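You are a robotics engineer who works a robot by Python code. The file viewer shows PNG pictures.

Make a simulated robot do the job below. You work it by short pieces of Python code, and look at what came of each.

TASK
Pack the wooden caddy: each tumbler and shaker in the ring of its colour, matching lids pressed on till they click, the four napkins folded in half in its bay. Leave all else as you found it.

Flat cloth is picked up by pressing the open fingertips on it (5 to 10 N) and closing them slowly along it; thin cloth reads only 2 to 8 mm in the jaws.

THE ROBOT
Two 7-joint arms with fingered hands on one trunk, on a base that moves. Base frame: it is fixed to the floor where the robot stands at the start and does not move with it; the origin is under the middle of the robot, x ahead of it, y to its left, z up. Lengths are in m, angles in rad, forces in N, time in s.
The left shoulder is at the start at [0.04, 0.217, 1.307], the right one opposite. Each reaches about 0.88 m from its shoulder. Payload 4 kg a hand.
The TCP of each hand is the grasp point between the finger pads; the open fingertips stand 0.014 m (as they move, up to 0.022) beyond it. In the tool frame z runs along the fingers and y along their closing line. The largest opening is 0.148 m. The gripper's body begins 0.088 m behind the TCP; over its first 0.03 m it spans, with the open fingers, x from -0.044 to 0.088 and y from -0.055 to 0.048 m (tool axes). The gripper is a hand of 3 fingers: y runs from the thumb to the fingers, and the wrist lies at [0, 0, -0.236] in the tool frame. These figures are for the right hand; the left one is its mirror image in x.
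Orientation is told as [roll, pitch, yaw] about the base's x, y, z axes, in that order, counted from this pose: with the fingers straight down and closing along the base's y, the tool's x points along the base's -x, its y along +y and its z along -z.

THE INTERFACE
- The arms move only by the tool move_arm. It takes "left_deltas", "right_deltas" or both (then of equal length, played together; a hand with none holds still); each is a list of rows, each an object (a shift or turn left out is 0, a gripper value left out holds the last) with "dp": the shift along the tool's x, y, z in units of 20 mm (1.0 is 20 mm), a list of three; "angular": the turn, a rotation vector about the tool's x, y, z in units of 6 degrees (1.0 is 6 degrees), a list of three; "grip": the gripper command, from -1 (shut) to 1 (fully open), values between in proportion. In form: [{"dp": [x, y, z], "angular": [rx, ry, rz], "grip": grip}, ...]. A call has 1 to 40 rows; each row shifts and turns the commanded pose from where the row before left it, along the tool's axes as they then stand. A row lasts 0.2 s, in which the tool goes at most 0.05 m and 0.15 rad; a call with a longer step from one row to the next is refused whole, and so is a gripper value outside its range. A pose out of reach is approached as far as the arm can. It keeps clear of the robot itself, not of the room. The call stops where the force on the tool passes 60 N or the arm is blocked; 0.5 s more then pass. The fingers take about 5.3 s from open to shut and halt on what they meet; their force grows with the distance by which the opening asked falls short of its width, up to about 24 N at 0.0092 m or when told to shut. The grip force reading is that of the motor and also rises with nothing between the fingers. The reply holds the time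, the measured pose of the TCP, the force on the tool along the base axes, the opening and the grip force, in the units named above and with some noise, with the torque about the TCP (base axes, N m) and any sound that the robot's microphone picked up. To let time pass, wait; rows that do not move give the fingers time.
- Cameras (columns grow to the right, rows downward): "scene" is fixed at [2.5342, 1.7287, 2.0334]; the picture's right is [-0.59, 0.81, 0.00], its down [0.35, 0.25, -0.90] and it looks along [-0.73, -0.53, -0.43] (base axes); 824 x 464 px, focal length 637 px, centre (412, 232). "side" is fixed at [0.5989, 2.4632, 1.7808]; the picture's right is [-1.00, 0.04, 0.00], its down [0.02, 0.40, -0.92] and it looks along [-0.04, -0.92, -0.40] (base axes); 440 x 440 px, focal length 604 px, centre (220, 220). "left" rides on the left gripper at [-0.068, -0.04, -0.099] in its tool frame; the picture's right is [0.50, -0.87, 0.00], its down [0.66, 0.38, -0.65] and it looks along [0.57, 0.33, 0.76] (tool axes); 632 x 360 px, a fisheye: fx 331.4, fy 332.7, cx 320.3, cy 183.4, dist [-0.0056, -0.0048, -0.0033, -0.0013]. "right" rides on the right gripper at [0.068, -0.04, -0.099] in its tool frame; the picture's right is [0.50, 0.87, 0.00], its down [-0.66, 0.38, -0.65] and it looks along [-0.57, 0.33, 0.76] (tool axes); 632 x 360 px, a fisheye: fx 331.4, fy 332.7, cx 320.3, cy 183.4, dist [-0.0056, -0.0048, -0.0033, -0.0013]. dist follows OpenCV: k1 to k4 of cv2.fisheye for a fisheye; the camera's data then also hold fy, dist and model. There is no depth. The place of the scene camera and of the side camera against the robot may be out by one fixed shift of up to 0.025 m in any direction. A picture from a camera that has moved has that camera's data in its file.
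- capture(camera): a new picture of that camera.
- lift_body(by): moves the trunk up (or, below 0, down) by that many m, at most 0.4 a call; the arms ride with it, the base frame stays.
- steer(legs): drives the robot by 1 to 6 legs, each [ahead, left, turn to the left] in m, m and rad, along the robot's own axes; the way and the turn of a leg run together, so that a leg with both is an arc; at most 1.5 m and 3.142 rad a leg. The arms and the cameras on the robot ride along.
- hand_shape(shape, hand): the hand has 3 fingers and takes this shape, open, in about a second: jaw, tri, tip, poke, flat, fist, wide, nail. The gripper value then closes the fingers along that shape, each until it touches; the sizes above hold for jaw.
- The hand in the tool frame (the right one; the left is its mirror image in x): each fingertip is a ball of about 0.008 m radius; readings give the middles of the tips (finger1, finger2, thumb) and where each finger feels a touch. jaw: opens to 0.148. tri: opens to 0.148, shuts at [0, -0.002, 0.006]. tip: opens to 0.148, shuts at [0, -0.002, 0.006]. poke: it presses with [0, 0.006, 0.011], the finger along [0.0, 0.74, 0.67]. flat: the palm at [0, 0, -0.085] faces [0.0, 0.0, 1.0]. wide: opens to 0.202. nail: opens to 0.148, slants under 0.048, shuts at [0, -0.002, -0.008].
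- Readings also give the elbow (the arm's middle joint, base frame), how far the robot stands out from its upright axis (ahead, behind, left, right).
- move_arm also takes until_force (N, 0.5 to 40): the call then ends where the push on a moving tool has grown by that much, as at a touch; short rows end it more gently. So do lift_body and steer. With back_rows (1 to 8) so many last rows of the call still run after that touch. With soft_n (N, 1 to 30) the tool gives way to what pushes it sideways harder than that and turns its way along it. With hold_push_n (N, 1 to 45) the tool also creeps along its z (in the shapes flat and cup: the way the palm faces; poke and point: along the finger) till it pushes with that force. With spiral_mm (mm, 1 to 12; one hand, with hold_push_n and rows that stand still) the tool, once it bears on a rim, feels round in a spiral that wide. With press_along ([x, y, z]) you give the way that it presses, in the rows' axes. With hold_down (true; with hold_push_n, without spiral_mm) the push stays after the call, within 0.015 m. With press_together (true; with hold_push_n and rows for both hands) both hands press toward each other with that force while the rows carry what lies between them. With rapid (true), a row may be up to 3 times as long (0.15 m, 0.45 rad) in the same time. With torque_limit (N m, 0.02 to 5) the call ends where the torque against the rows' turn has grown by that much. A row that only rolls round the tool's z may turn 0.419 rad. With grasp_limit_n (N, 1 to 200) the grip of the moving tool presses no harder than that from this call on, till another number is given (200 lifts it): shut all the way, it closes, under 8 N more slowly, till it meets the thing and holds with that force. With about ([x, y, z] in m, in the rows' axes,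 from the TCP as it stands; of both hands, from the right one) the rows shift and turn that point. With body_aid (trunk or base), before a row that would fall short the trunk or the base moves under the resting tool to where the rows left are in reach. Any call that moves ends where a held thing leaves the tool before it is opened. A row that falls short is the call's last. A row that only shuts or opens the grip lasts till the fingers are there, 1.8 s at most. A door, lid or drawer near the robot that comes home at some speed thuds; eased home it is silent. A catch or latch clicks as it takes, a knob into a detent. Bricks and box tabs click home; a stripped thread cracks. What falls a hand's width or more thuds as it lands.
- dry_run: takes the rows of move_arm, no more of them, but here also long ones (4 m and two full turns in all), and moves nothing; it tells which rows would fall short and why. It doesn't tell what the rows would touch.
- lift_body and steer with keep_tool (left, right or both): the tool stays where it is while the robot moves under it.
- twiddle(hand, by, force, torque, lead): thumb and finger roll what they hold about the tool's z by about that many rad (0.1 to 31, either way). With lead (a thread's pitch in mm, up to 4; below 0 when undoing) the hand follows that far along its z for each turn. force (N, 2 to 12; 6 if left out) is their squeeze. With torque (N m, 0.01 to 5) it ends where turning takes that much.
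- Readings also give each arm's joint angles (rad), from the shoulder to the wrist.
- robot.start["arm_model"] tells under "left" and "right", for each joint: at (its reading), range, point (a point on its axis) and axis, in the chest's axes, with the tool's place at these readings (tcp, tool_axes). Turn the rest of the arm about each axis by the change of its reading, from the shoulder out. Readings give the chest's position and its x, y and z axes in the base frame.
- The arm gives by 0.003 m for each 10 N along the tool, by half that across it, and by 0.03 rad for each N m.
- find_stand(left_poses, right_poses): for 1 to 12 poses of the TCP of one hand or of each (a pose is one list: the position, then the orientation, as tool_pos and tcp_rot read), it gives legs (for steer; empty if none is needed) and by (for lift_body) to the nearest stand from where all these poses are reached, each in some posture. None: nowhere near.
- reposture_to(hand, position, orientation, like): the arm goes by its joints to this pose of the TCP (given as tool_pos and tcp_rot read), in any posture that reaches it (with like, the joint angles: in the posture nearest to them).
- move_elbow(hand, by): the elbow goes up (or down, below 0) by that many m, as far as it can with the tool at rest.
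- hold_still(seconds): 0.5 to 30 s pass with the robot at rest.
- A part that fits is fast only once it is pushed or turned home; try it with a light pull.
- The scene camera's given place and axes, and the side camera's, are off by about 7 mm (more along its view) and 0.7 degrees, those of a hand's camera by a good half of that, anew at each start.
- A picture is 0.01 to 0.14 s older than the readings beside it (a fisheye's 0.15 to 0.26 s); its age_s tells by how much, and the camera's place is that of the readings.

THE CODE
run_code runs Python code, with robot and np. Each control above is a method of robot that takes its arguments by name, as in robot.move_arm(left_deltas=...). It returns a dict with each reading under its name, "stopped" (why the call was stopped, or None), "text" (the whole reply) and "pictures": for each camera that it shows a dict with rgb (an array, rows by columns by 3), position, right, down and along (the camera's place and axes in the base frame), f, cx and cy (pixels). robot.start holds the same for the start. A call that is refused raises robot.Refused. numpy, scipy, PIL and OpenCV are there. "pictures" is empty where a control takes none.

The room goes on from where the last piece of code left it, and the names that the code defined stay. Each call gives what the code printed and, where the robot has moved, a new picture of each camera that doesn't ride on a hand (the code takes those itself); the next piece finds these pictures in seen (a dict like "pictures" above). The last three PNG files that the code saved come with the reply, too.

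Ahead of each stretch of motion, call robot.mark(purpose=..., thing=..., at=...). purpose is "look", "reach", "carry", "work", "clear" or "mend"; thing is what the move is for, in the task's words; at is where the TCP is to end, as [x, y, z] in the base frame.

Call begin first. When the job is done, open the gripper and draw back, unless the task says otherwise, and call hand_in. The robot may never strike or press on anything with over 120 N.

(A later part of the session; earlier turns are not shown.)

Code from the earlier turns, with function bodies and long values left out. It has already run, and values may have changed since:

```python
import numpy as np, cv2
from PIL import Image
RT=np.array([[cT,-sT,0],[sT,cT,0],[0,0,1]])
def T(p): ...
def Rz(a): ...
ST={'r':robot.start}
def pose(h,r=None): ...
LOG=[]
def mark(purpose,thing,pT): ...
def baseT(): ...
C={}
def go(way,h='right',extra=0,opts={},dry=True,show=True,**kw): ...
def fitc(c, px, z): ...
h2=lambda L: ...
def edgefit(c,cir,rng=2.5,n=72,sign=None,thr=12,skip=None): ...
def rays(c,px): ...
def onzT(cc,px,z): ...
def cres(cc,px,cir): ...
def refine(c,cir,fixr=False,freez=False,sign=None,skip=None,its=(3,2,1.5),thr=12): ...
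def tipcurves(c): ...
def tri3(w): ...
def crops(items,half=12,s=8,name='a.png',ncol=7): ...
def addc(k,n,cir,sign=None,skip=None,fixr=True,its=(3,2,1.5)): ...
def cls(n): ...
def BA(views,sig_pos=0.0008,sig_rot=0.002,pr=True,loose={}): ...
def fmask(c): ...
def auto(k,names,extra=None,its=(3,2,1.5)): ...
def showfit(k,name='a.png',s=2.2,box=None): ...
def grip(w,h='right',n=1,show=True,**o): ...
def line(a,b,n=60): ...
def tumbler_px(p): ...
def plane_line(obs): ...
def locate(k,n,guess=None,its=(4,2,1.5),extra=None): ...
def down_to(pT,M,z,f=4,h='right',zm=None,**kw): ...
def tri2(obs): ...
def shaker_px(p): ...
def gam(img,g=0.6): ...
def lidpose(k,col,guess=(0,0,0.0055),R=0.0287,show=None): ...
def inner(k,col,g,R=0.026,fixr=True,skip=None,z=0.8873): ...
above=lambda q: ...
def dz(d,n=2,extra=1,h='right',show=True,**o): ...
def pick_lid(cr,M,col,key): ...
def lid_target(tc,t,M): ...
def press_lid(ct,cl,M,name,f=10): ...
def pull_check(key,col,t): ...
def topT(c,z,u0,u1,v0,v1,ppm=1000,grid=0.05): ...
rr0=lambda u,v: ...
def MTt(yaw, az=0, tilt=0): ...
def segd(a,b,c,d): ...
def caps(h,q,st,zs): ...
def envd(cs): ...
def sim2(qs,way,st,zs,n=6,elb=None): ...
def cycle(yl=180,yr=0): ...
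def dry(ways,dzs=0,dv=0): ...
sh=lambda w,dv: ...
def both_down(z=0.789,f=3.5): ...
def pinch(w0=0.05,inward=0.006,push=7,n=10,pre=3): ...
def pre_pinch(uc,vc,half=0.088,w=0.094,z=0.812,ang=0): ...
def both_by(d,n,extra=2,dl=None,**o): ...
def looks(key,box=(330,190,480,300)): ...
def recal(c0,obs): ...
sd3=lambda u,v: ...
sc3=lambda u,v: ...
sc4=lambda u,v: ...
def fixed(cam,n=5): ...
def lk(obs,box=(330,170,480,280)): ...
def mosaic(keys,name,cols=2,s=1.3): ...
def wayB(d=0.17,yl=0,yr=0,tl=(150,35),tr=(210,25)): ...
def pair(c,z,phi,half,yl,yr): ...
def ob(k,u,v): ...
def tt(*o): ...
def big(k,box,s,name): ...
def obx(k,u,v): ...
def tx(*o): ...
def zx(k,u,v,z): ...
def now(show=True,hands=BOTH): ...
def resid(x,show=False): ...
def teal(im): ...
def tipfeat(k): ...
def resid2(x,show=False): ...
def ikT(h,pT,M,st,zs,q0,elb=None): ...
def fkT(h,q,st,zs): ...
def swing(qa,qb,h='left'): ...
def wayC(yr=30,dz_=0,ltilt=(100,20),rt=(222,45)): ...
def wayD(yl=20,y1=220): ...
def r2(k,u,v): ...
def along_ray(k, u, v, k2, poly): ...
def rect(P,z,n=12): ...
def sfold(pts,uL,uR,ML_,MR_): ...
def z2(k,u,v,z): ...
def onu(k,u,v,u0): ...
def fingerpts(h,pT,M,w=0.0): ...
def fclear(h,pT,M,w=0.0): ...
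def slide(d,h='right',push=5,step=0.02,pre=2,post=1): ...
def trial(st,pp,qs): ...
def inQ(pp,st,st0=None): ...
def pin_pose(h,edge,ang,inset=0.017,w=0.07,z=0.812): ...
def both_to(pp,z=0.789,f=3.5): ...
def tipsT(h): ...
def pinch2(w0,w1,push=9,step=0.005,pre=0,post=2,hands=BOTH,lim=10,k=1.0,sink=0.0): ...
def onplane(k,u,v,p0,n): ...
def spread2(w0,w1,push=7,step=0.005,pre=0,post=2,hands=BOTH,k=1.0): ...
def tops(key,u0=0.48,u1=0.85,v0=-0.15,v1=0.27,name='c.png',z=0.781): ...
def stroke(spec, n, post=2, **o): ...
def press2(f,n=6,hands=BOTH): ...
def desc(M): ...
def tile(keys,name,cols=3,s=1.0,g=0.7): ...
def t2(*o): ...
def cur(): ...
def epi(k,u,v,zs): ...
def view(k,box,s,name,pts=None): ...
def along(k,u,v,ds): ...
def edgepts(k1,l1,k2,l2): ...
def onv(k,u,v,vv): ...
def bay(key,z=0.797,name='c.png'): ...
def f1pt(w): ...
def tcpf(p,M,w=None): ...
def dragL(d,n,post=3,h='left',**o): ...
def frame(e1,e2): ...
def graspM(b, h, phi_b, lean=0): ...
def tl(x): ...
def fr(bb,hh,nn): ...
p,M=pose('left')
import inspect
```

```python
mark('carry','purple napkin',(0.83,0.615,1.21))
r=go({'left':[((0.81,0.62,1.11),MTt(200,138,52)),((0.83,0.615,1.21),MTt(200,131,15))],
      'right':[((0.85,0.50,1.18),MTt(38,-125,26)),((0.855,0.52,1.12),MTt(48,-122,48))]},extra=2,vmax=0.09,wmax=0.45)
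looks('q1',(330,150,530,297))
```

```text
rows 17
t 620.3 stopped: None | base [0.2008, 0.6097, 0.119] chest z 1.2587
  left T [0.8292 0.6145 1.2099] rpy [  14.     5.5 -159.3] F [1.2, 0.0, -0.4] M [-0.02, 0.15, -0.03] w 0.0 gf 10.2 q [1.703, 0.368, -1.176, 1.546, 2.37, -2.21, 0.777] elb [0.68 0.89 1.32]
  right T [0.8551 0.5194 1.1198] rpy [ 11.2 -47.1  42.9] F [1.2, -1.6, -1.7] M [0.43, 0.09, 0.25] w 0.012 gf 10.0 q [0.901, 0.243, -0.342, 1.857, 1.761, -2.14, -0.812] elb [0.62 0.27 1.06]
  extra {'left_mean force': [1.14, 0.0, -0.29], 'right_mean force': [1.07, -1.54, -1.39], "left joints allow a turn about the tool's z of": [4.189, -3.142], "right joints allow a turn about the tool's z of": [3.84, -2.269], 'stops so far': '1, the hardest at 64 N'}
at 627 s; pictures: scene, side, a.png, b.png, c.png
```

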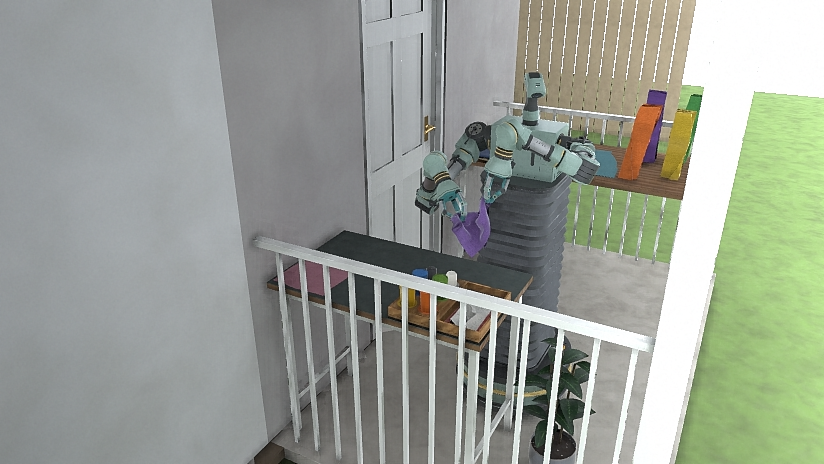

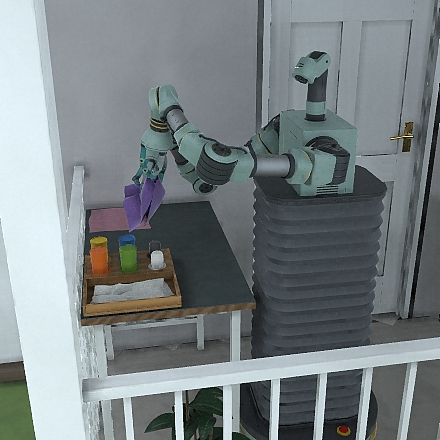

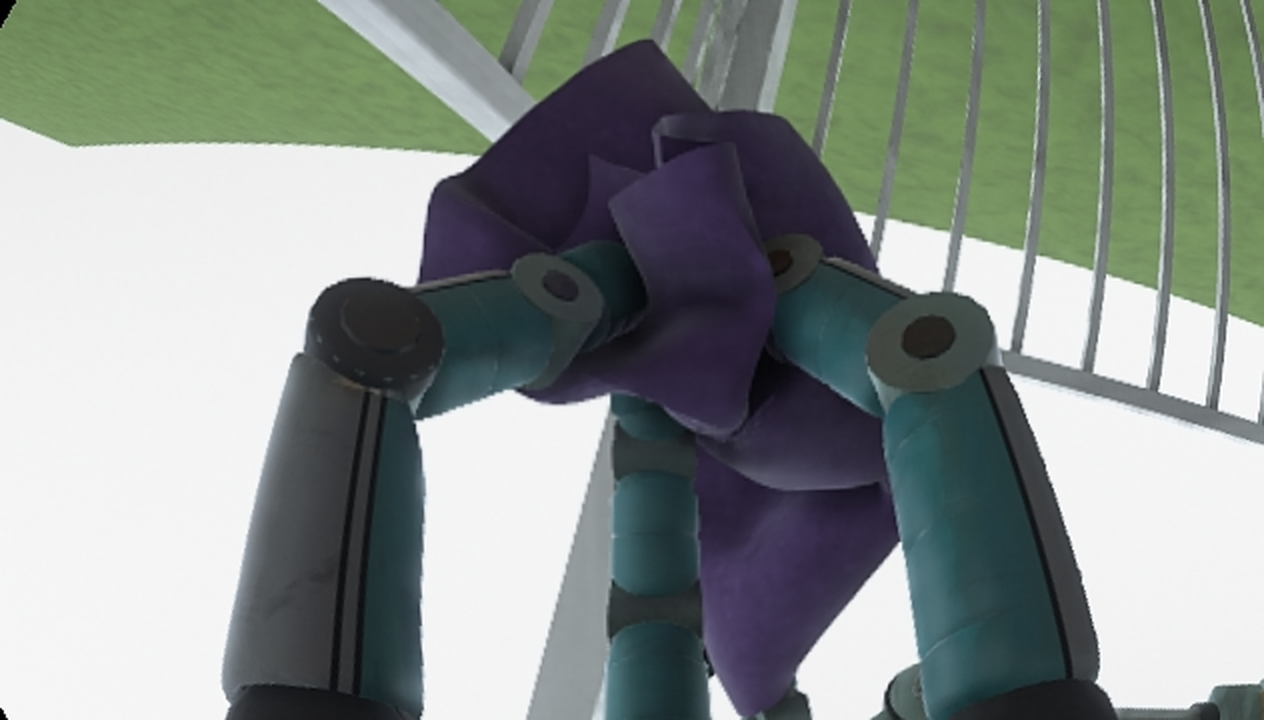

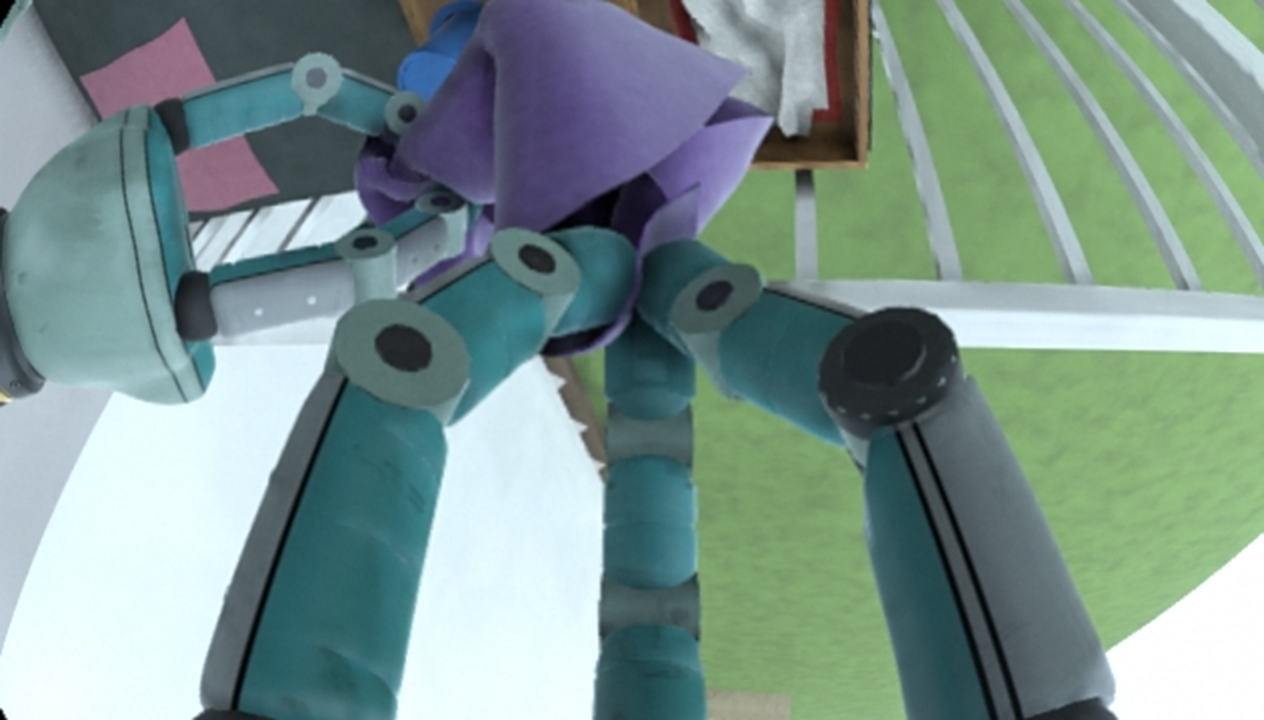

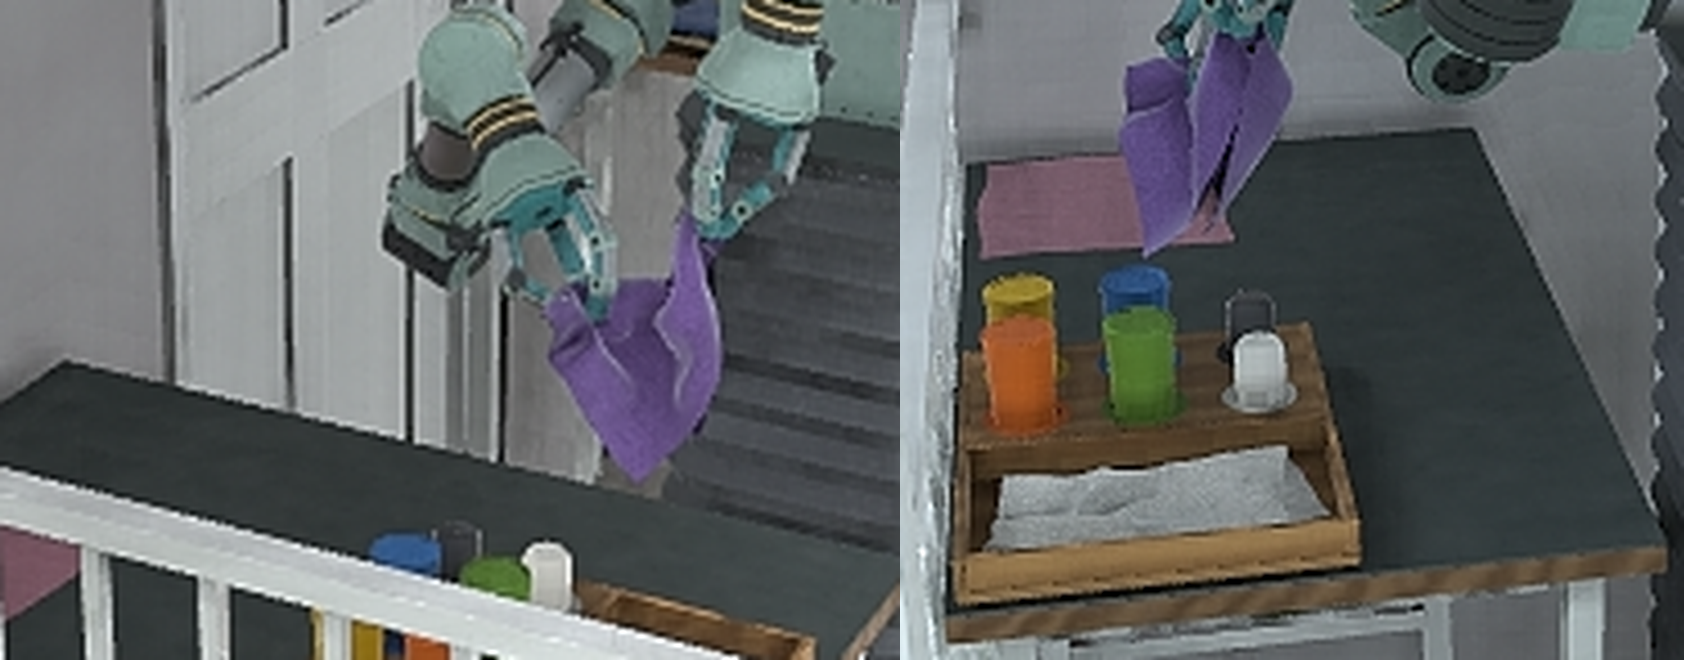

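```python
mark('clear','purple napkin',(0.765,0.49,1.05))
r=go([((0.855,0.52,1.118),MTt(48,-122,48),0.045),((0.845,0.503,1.12),MTt(48,-123,50),0.062),((0.80,0.47,1.10),MTt(48,-128,62),0.058),((0.765,0.49,1.05),MTt(48,-132,70),0.05)],extra=4,vmax=0.07,wmax=0.45)
looks('q2',(330,150,530,297))
```

```text
rows 16
t 630.2 stopped: None | base [0.2008, 0.6097, 0.119] chest z 1.2581
  right T [0.7655 0.4903 1.0503] rpy [ -0.3 -69.9  48.4] F [-0.8, -1.0, -1.6] M [0.37, -0.16, 0.07] w 0.0512 gf 0.1 q [0.257, 0.052, 0.056, 2.321, 1.463, -1.864, -1.401] elb [0.44 0.33 0.91]
  extra {'left_mean force': [1.15, -0.07, -0.36], 'right_mean force': [-0.54, -1.0, -1.46], "right joints allow a turn about the tool's z of": [4.363, -1.571], 'stops so far': '1, the hardest at 64 N'}
at 631 s; pictures: scene, side, a.png, b.png, c.png
```

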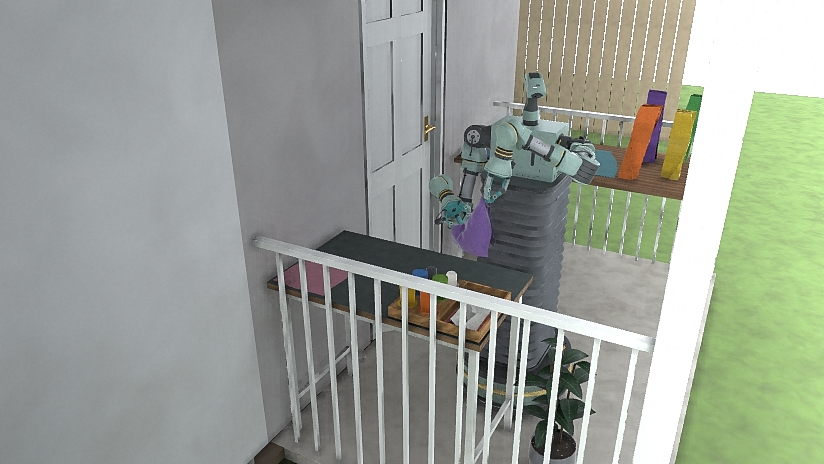

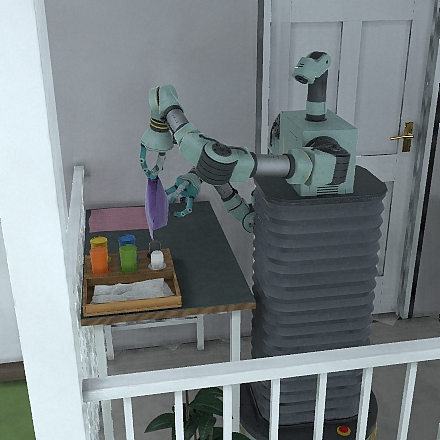

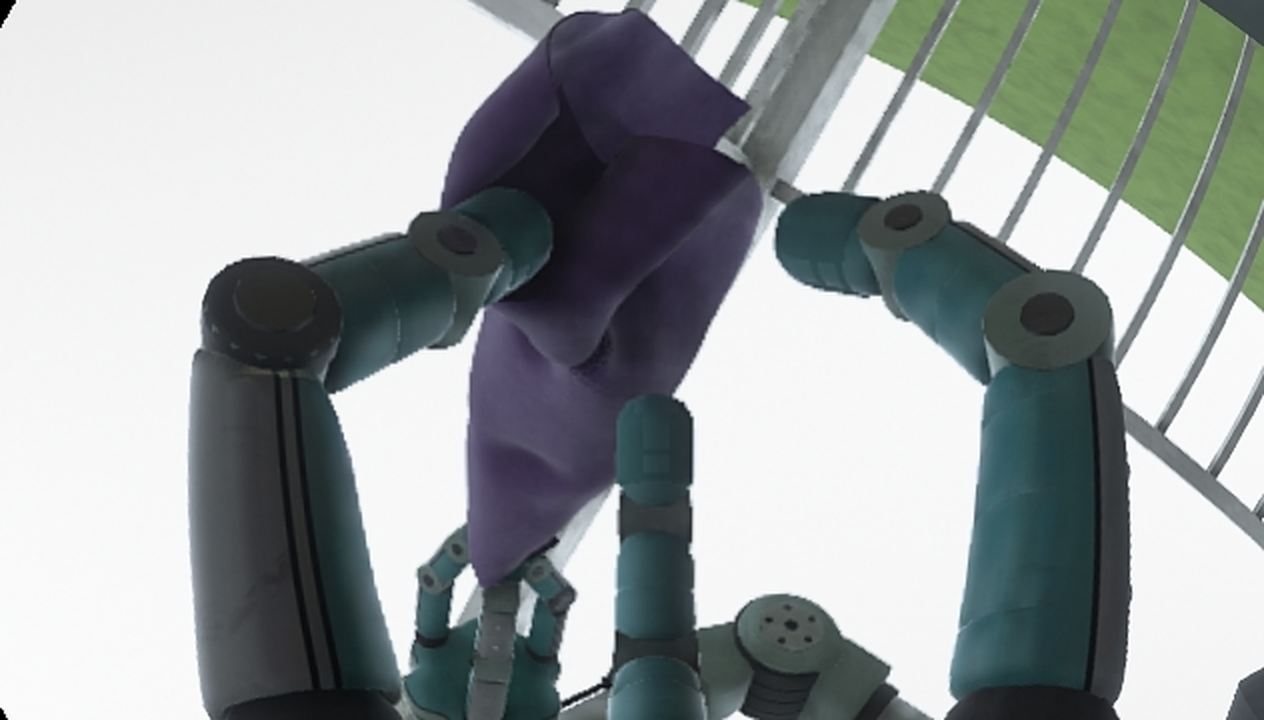

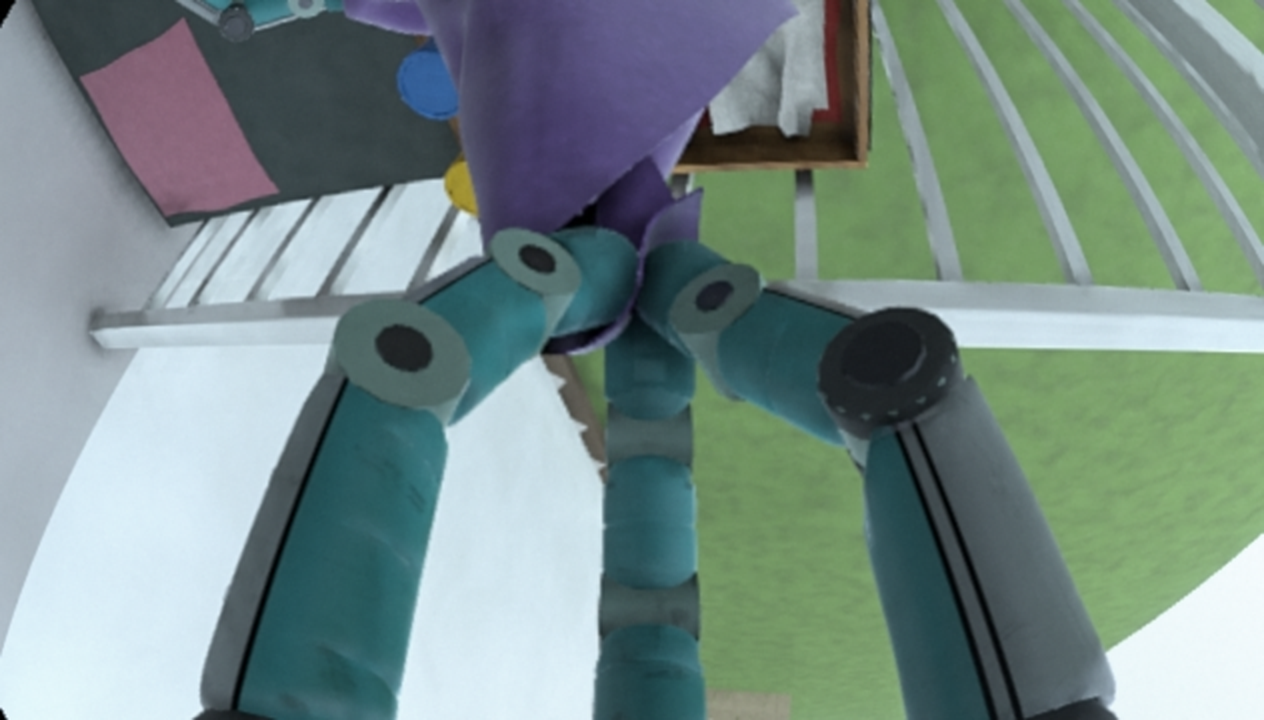

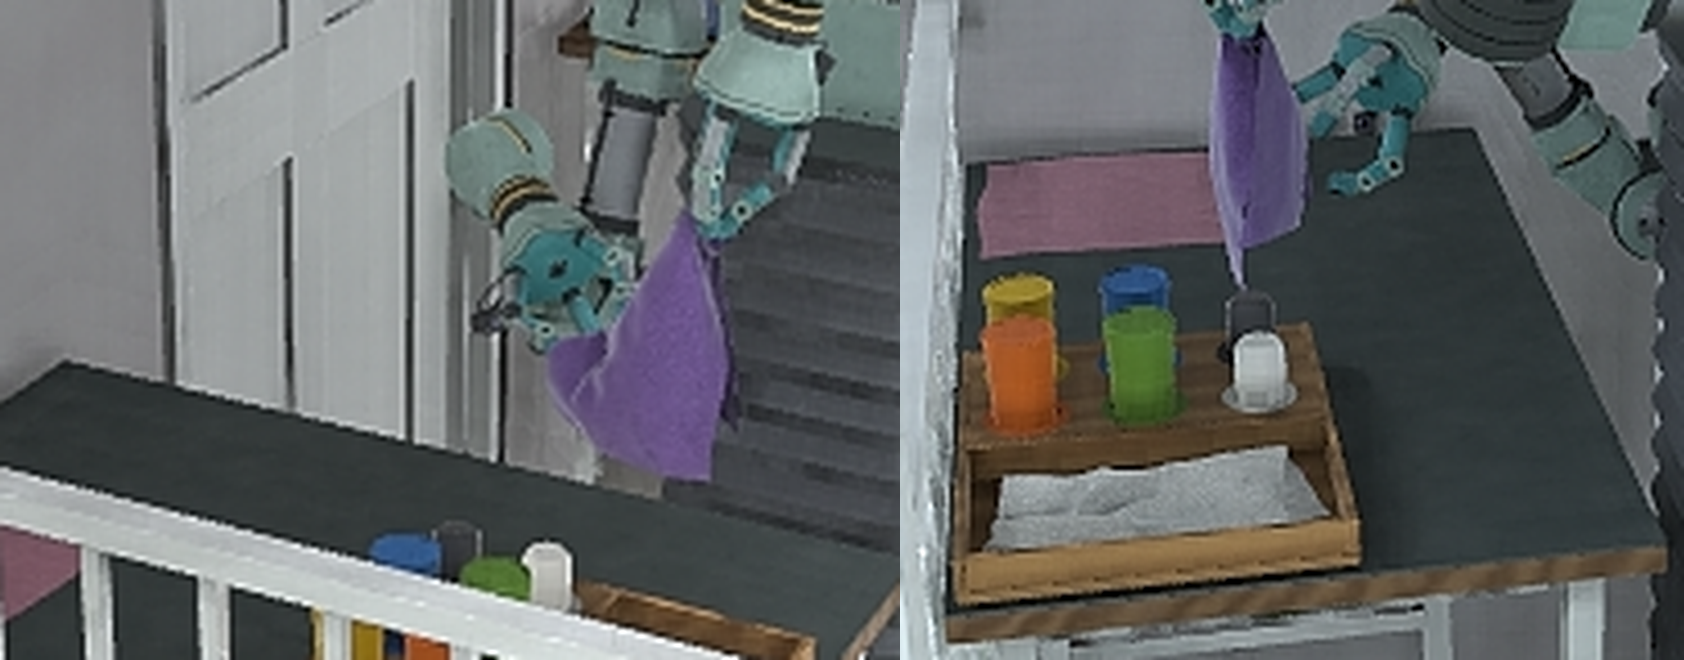

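```python
looks('q3',(330,150,530,297))
view('q3r',(180,0,420,300),4,'a.png')
a=view('q3s',(425,180,515,270),8,None); b=view('q3d',(125,160,215,250),8,None)
Image.fromarray(np.hstack([a,b])).save('c.png')
print(tipsT('right')); print({k:v for k,v in ST['r'].items() if 'touch' in k or 'feel' in k})
```

```text
[[0.7507 0.4972 1.0209]
 [0.7638 0.5125 1.0753]
 [0.7936 0.473  1.0481]]
{'right_touch': [None, [-0.0191, 0.0174, 0.0147], None], 'left_touch': [[-0.0289, 0.0221, 0.015], None, None]}
at 631 s; pictures: b.png, a.png, c.png
```

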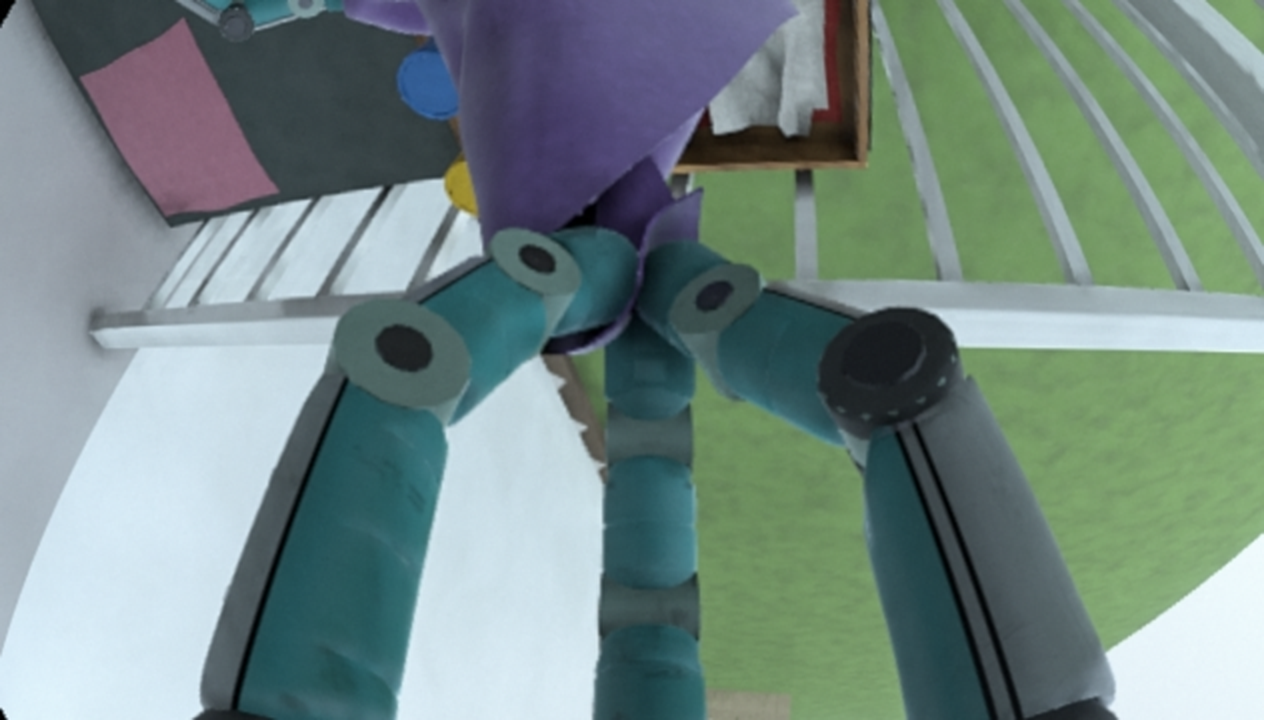

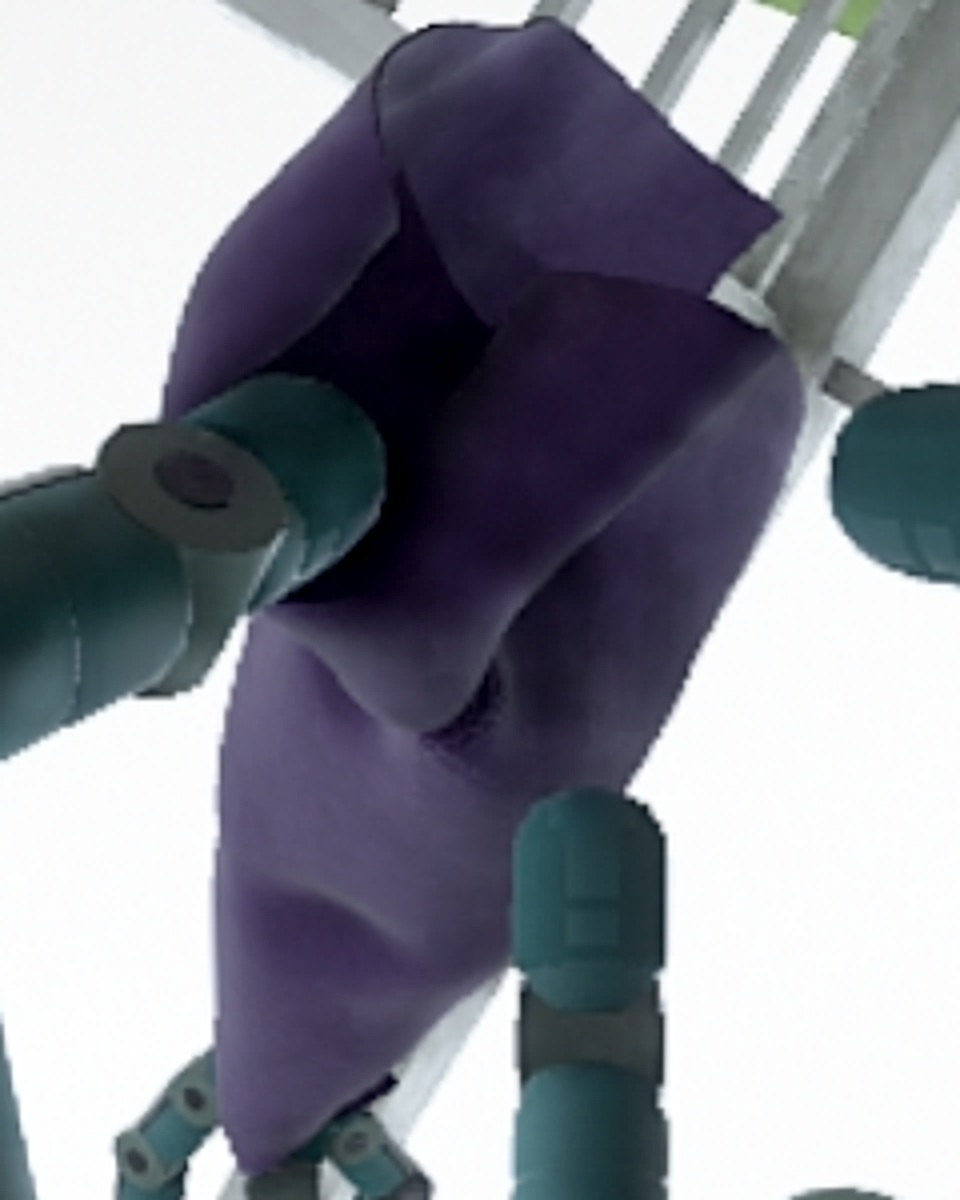

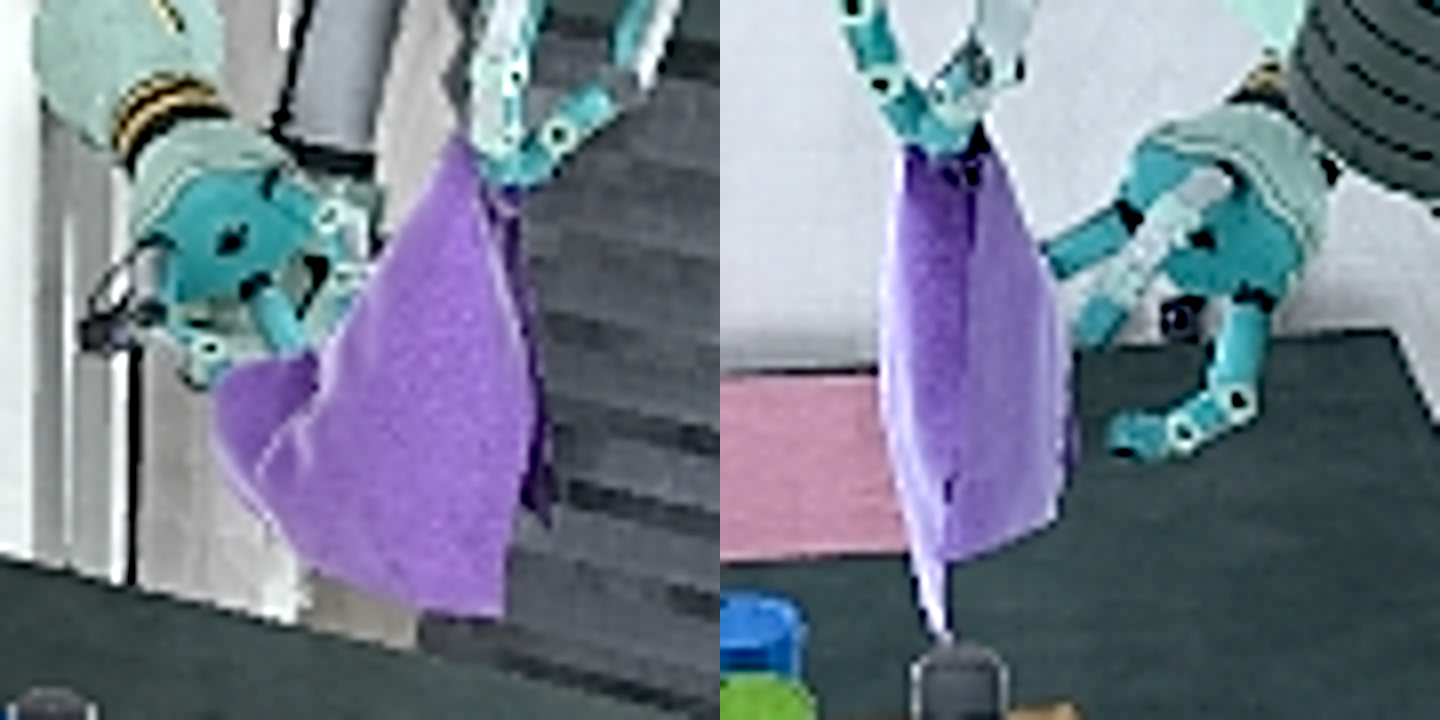

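```python
print({k:v for k,v in LOG[-1].items() if 'touch' in k})
view('q3l',(80,0,420,140),4,'b.png',pts=list(tipsT('right')))
a=view('q3s',(425,180,515,270),8,None,pts=list(tipsT('right'))); b=view('q3d',(125,160,215,250),8,None,pts=list(tipsT('right')))
Image.fromarray(np.hstack([a,b])).save('c.png')
print('lowest',tx(('q3s',502,615),('q3d',945-720,645)), tx(('q3s',502,615),('q3r',780,215)))
print('other',tx(('q3s',550,525),('q3d',945-720,560)))
print(np.round(along('q3l',372,25,np.arange(0.2,0.36,0.02)),3))
print(np.round(onv('q3s',215,400,0.47),3),np.round(onv('q3s',215,400,0.49),3),np.round(onv('q3s',215,400,0.51),3))
```

```text
{}
lowest ([0.84, 0.626, 0.987], 0.2) ([0.834, 0.624, 0.983], 0.1)
other ([0.839, 0.647, 1.035], 0.4)
[[0.781 0.526 1.134]
 [0.785 0.514 1.118]
 [0.789 0.502 1.103]
 [0.793 0.49  1.087]
 [0.797 0.479 1.072]
 [0.802 0.467 1.056]
 [0.806 0.455 1.041]
 [0.81  0.443 1.025]]
[0.813 0.47  1.047] [0.856 0.49  1.07 ] [0.899 0.51  1.092]
at 631 s; pictures: b.png, c.png
```

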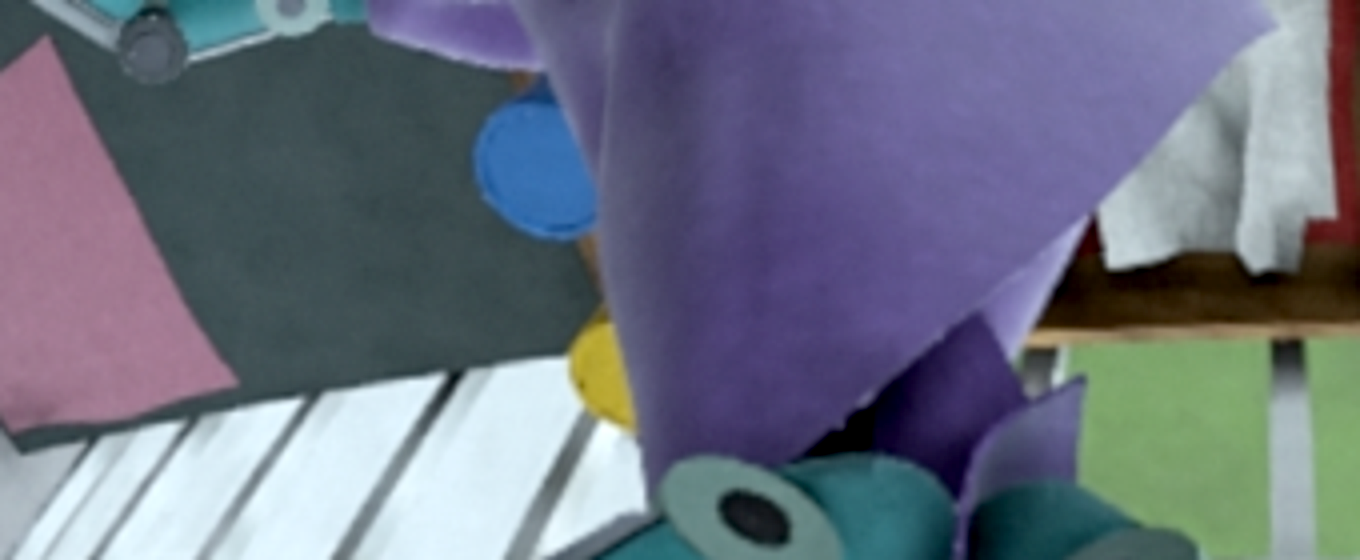

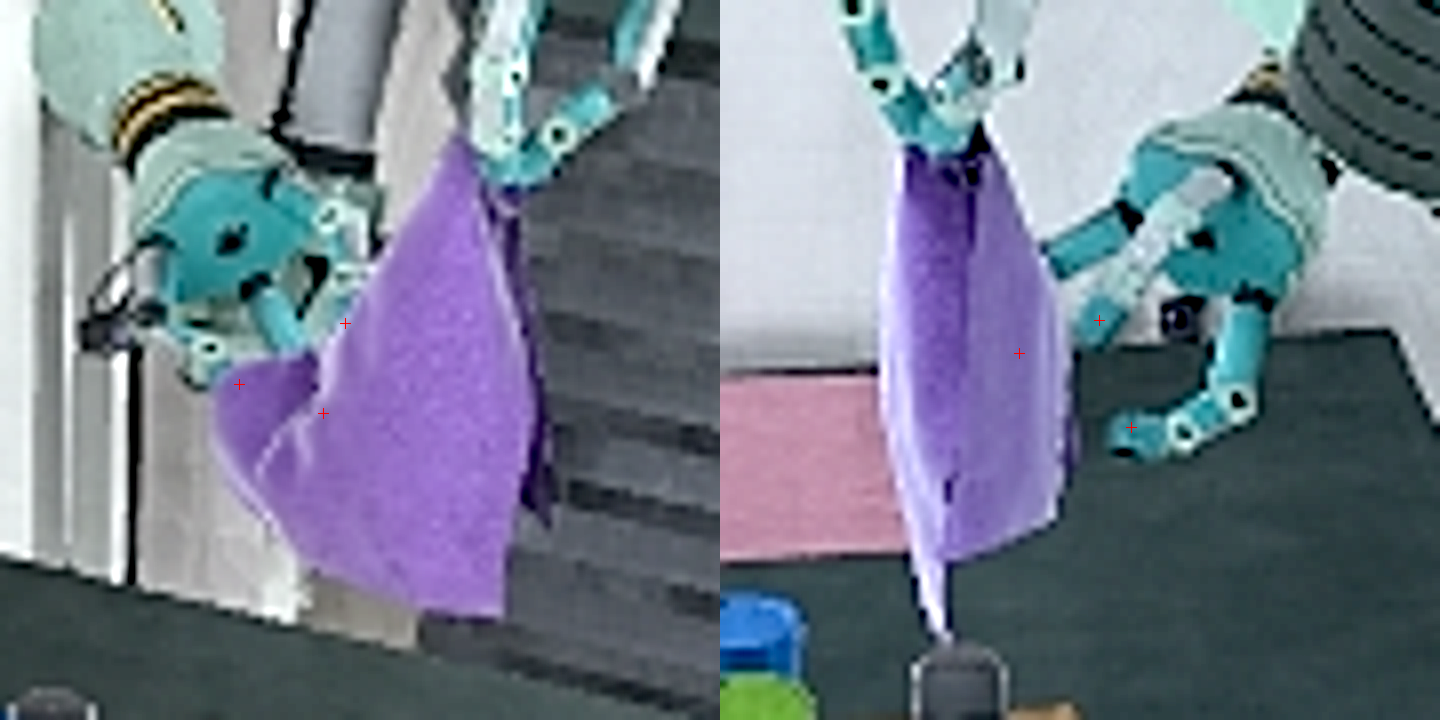

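```python
mark('clear','purple napkin',(0.735,0.468,1.035))
r=go([((0.735,0.468,1.035),MTt(48,-132,70),0.05)],extra=5,vmax=0.08,wmax=0.45)
looks('q4',(330,150,530,297))
```

```text
rows 9
t 632.5 stopped: None | base [0.2008, 0.6097, 0.119] chest z 1.2577
  right T [0.7344 0.4682 1.0351] rpy [ -0.3 -69.9  48.4] F [-0.8, -1.8, -1.4] M [0.4, -0.12, 0.14] w 0.0512 gf 0.0 q [0.152, 0.096, 0.122, 2.388, 1.532, -1.841, -1.44] elb [0.41 0.32 0.9 ]
  extra {'left_mean force': [1.14, -0.02, -0.38], 'right_mean force': [-0.59, -1.81, -1.23], "right joints allow a turn about the tool's z of": [4.363, -1.571], 'stops so far': '1, the hardest at 64 N'}
at 641 s; pictures: scene, side, a.png, b.png, c.png
```

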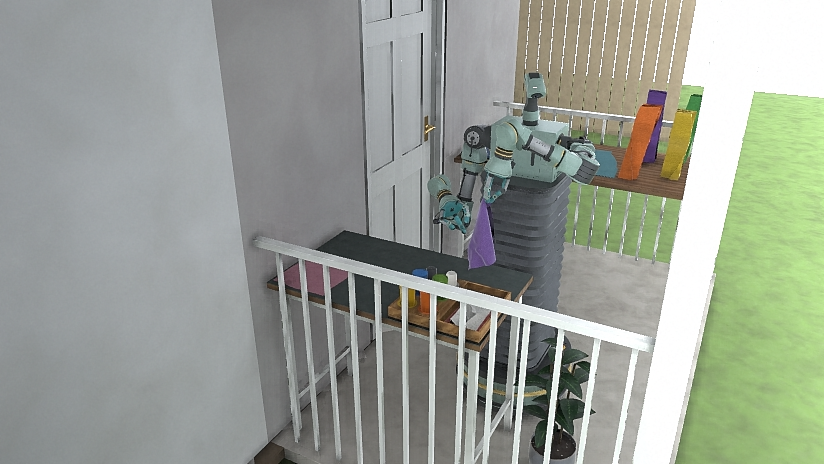

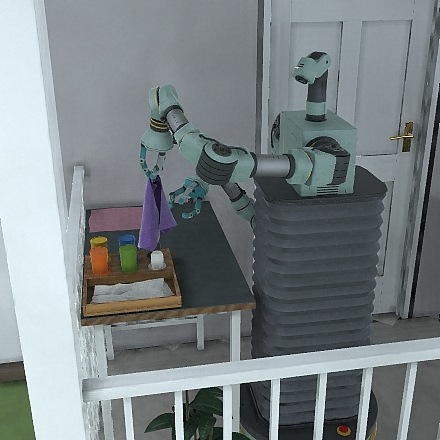

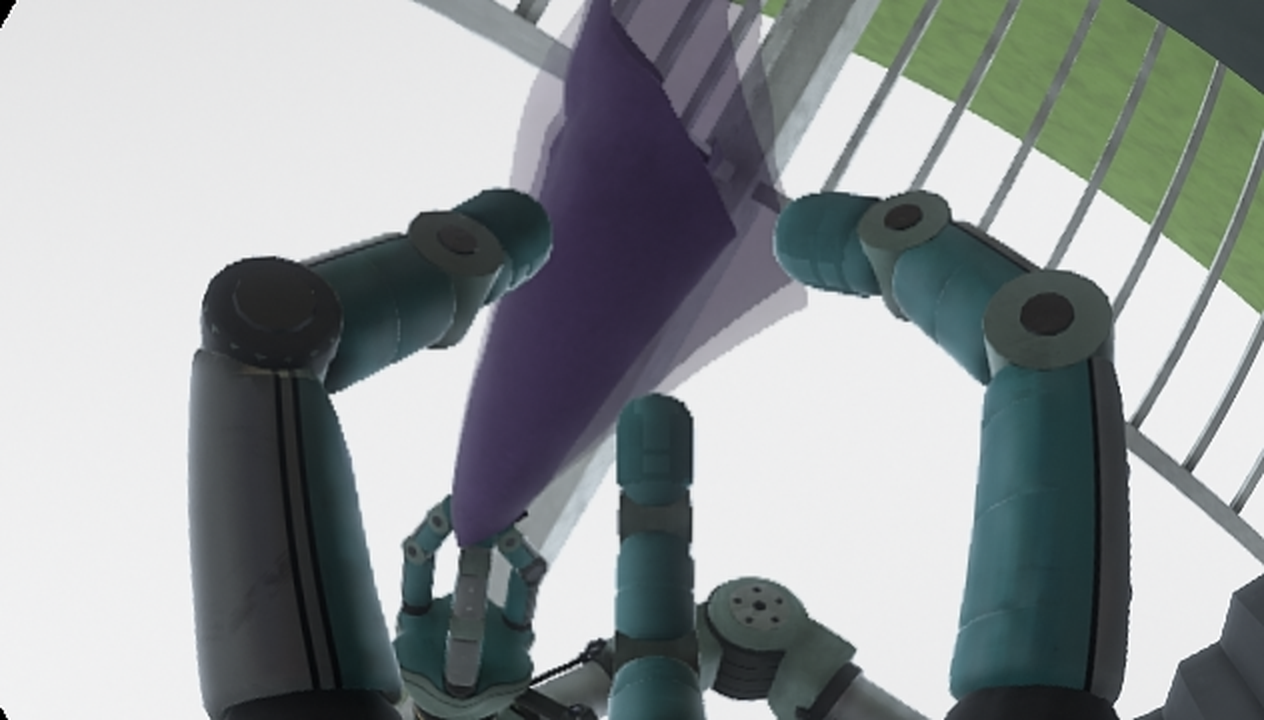

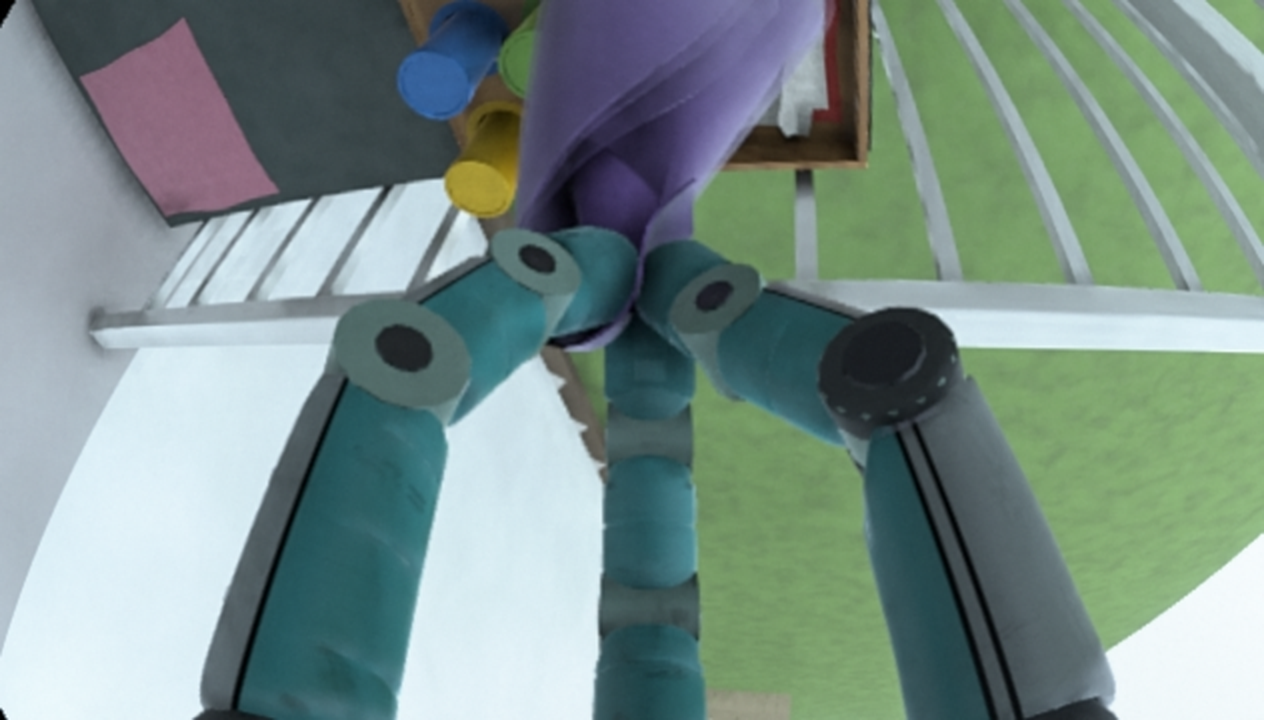

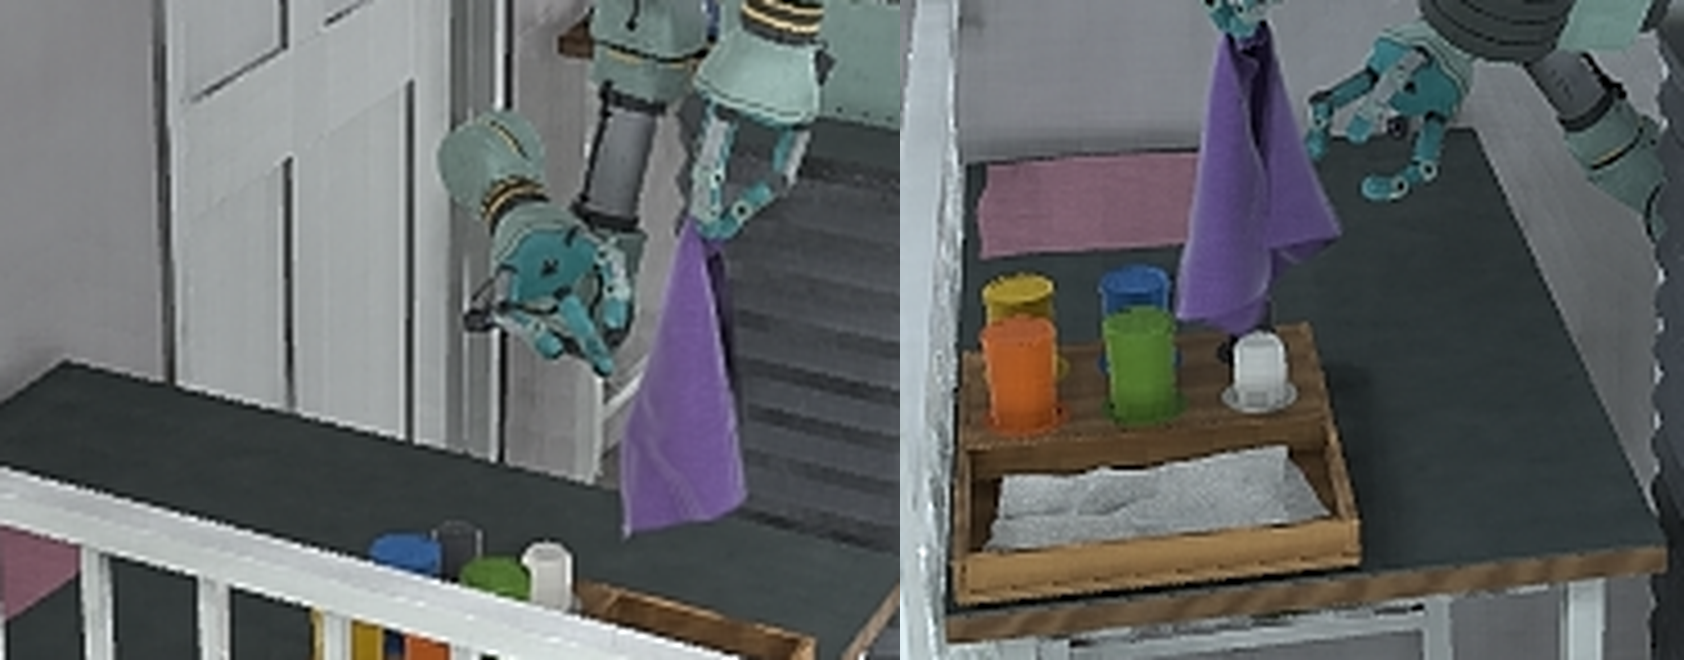

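```python
looks('q5',(330,150,530,297))
view('q5r',(200,0,440,300),4,'a.png')
view('q5l',(200,0,460,200),4,'b.png')
a=view('q5s',(435,185,525,275),8,None); b=view('q5d',(115,165,205,255),8,None)
Image.fromarray(np.hstack([a,b])).save('c.png')
```

```text
at 641 s; pictures: a.png, b.png, c.png
```

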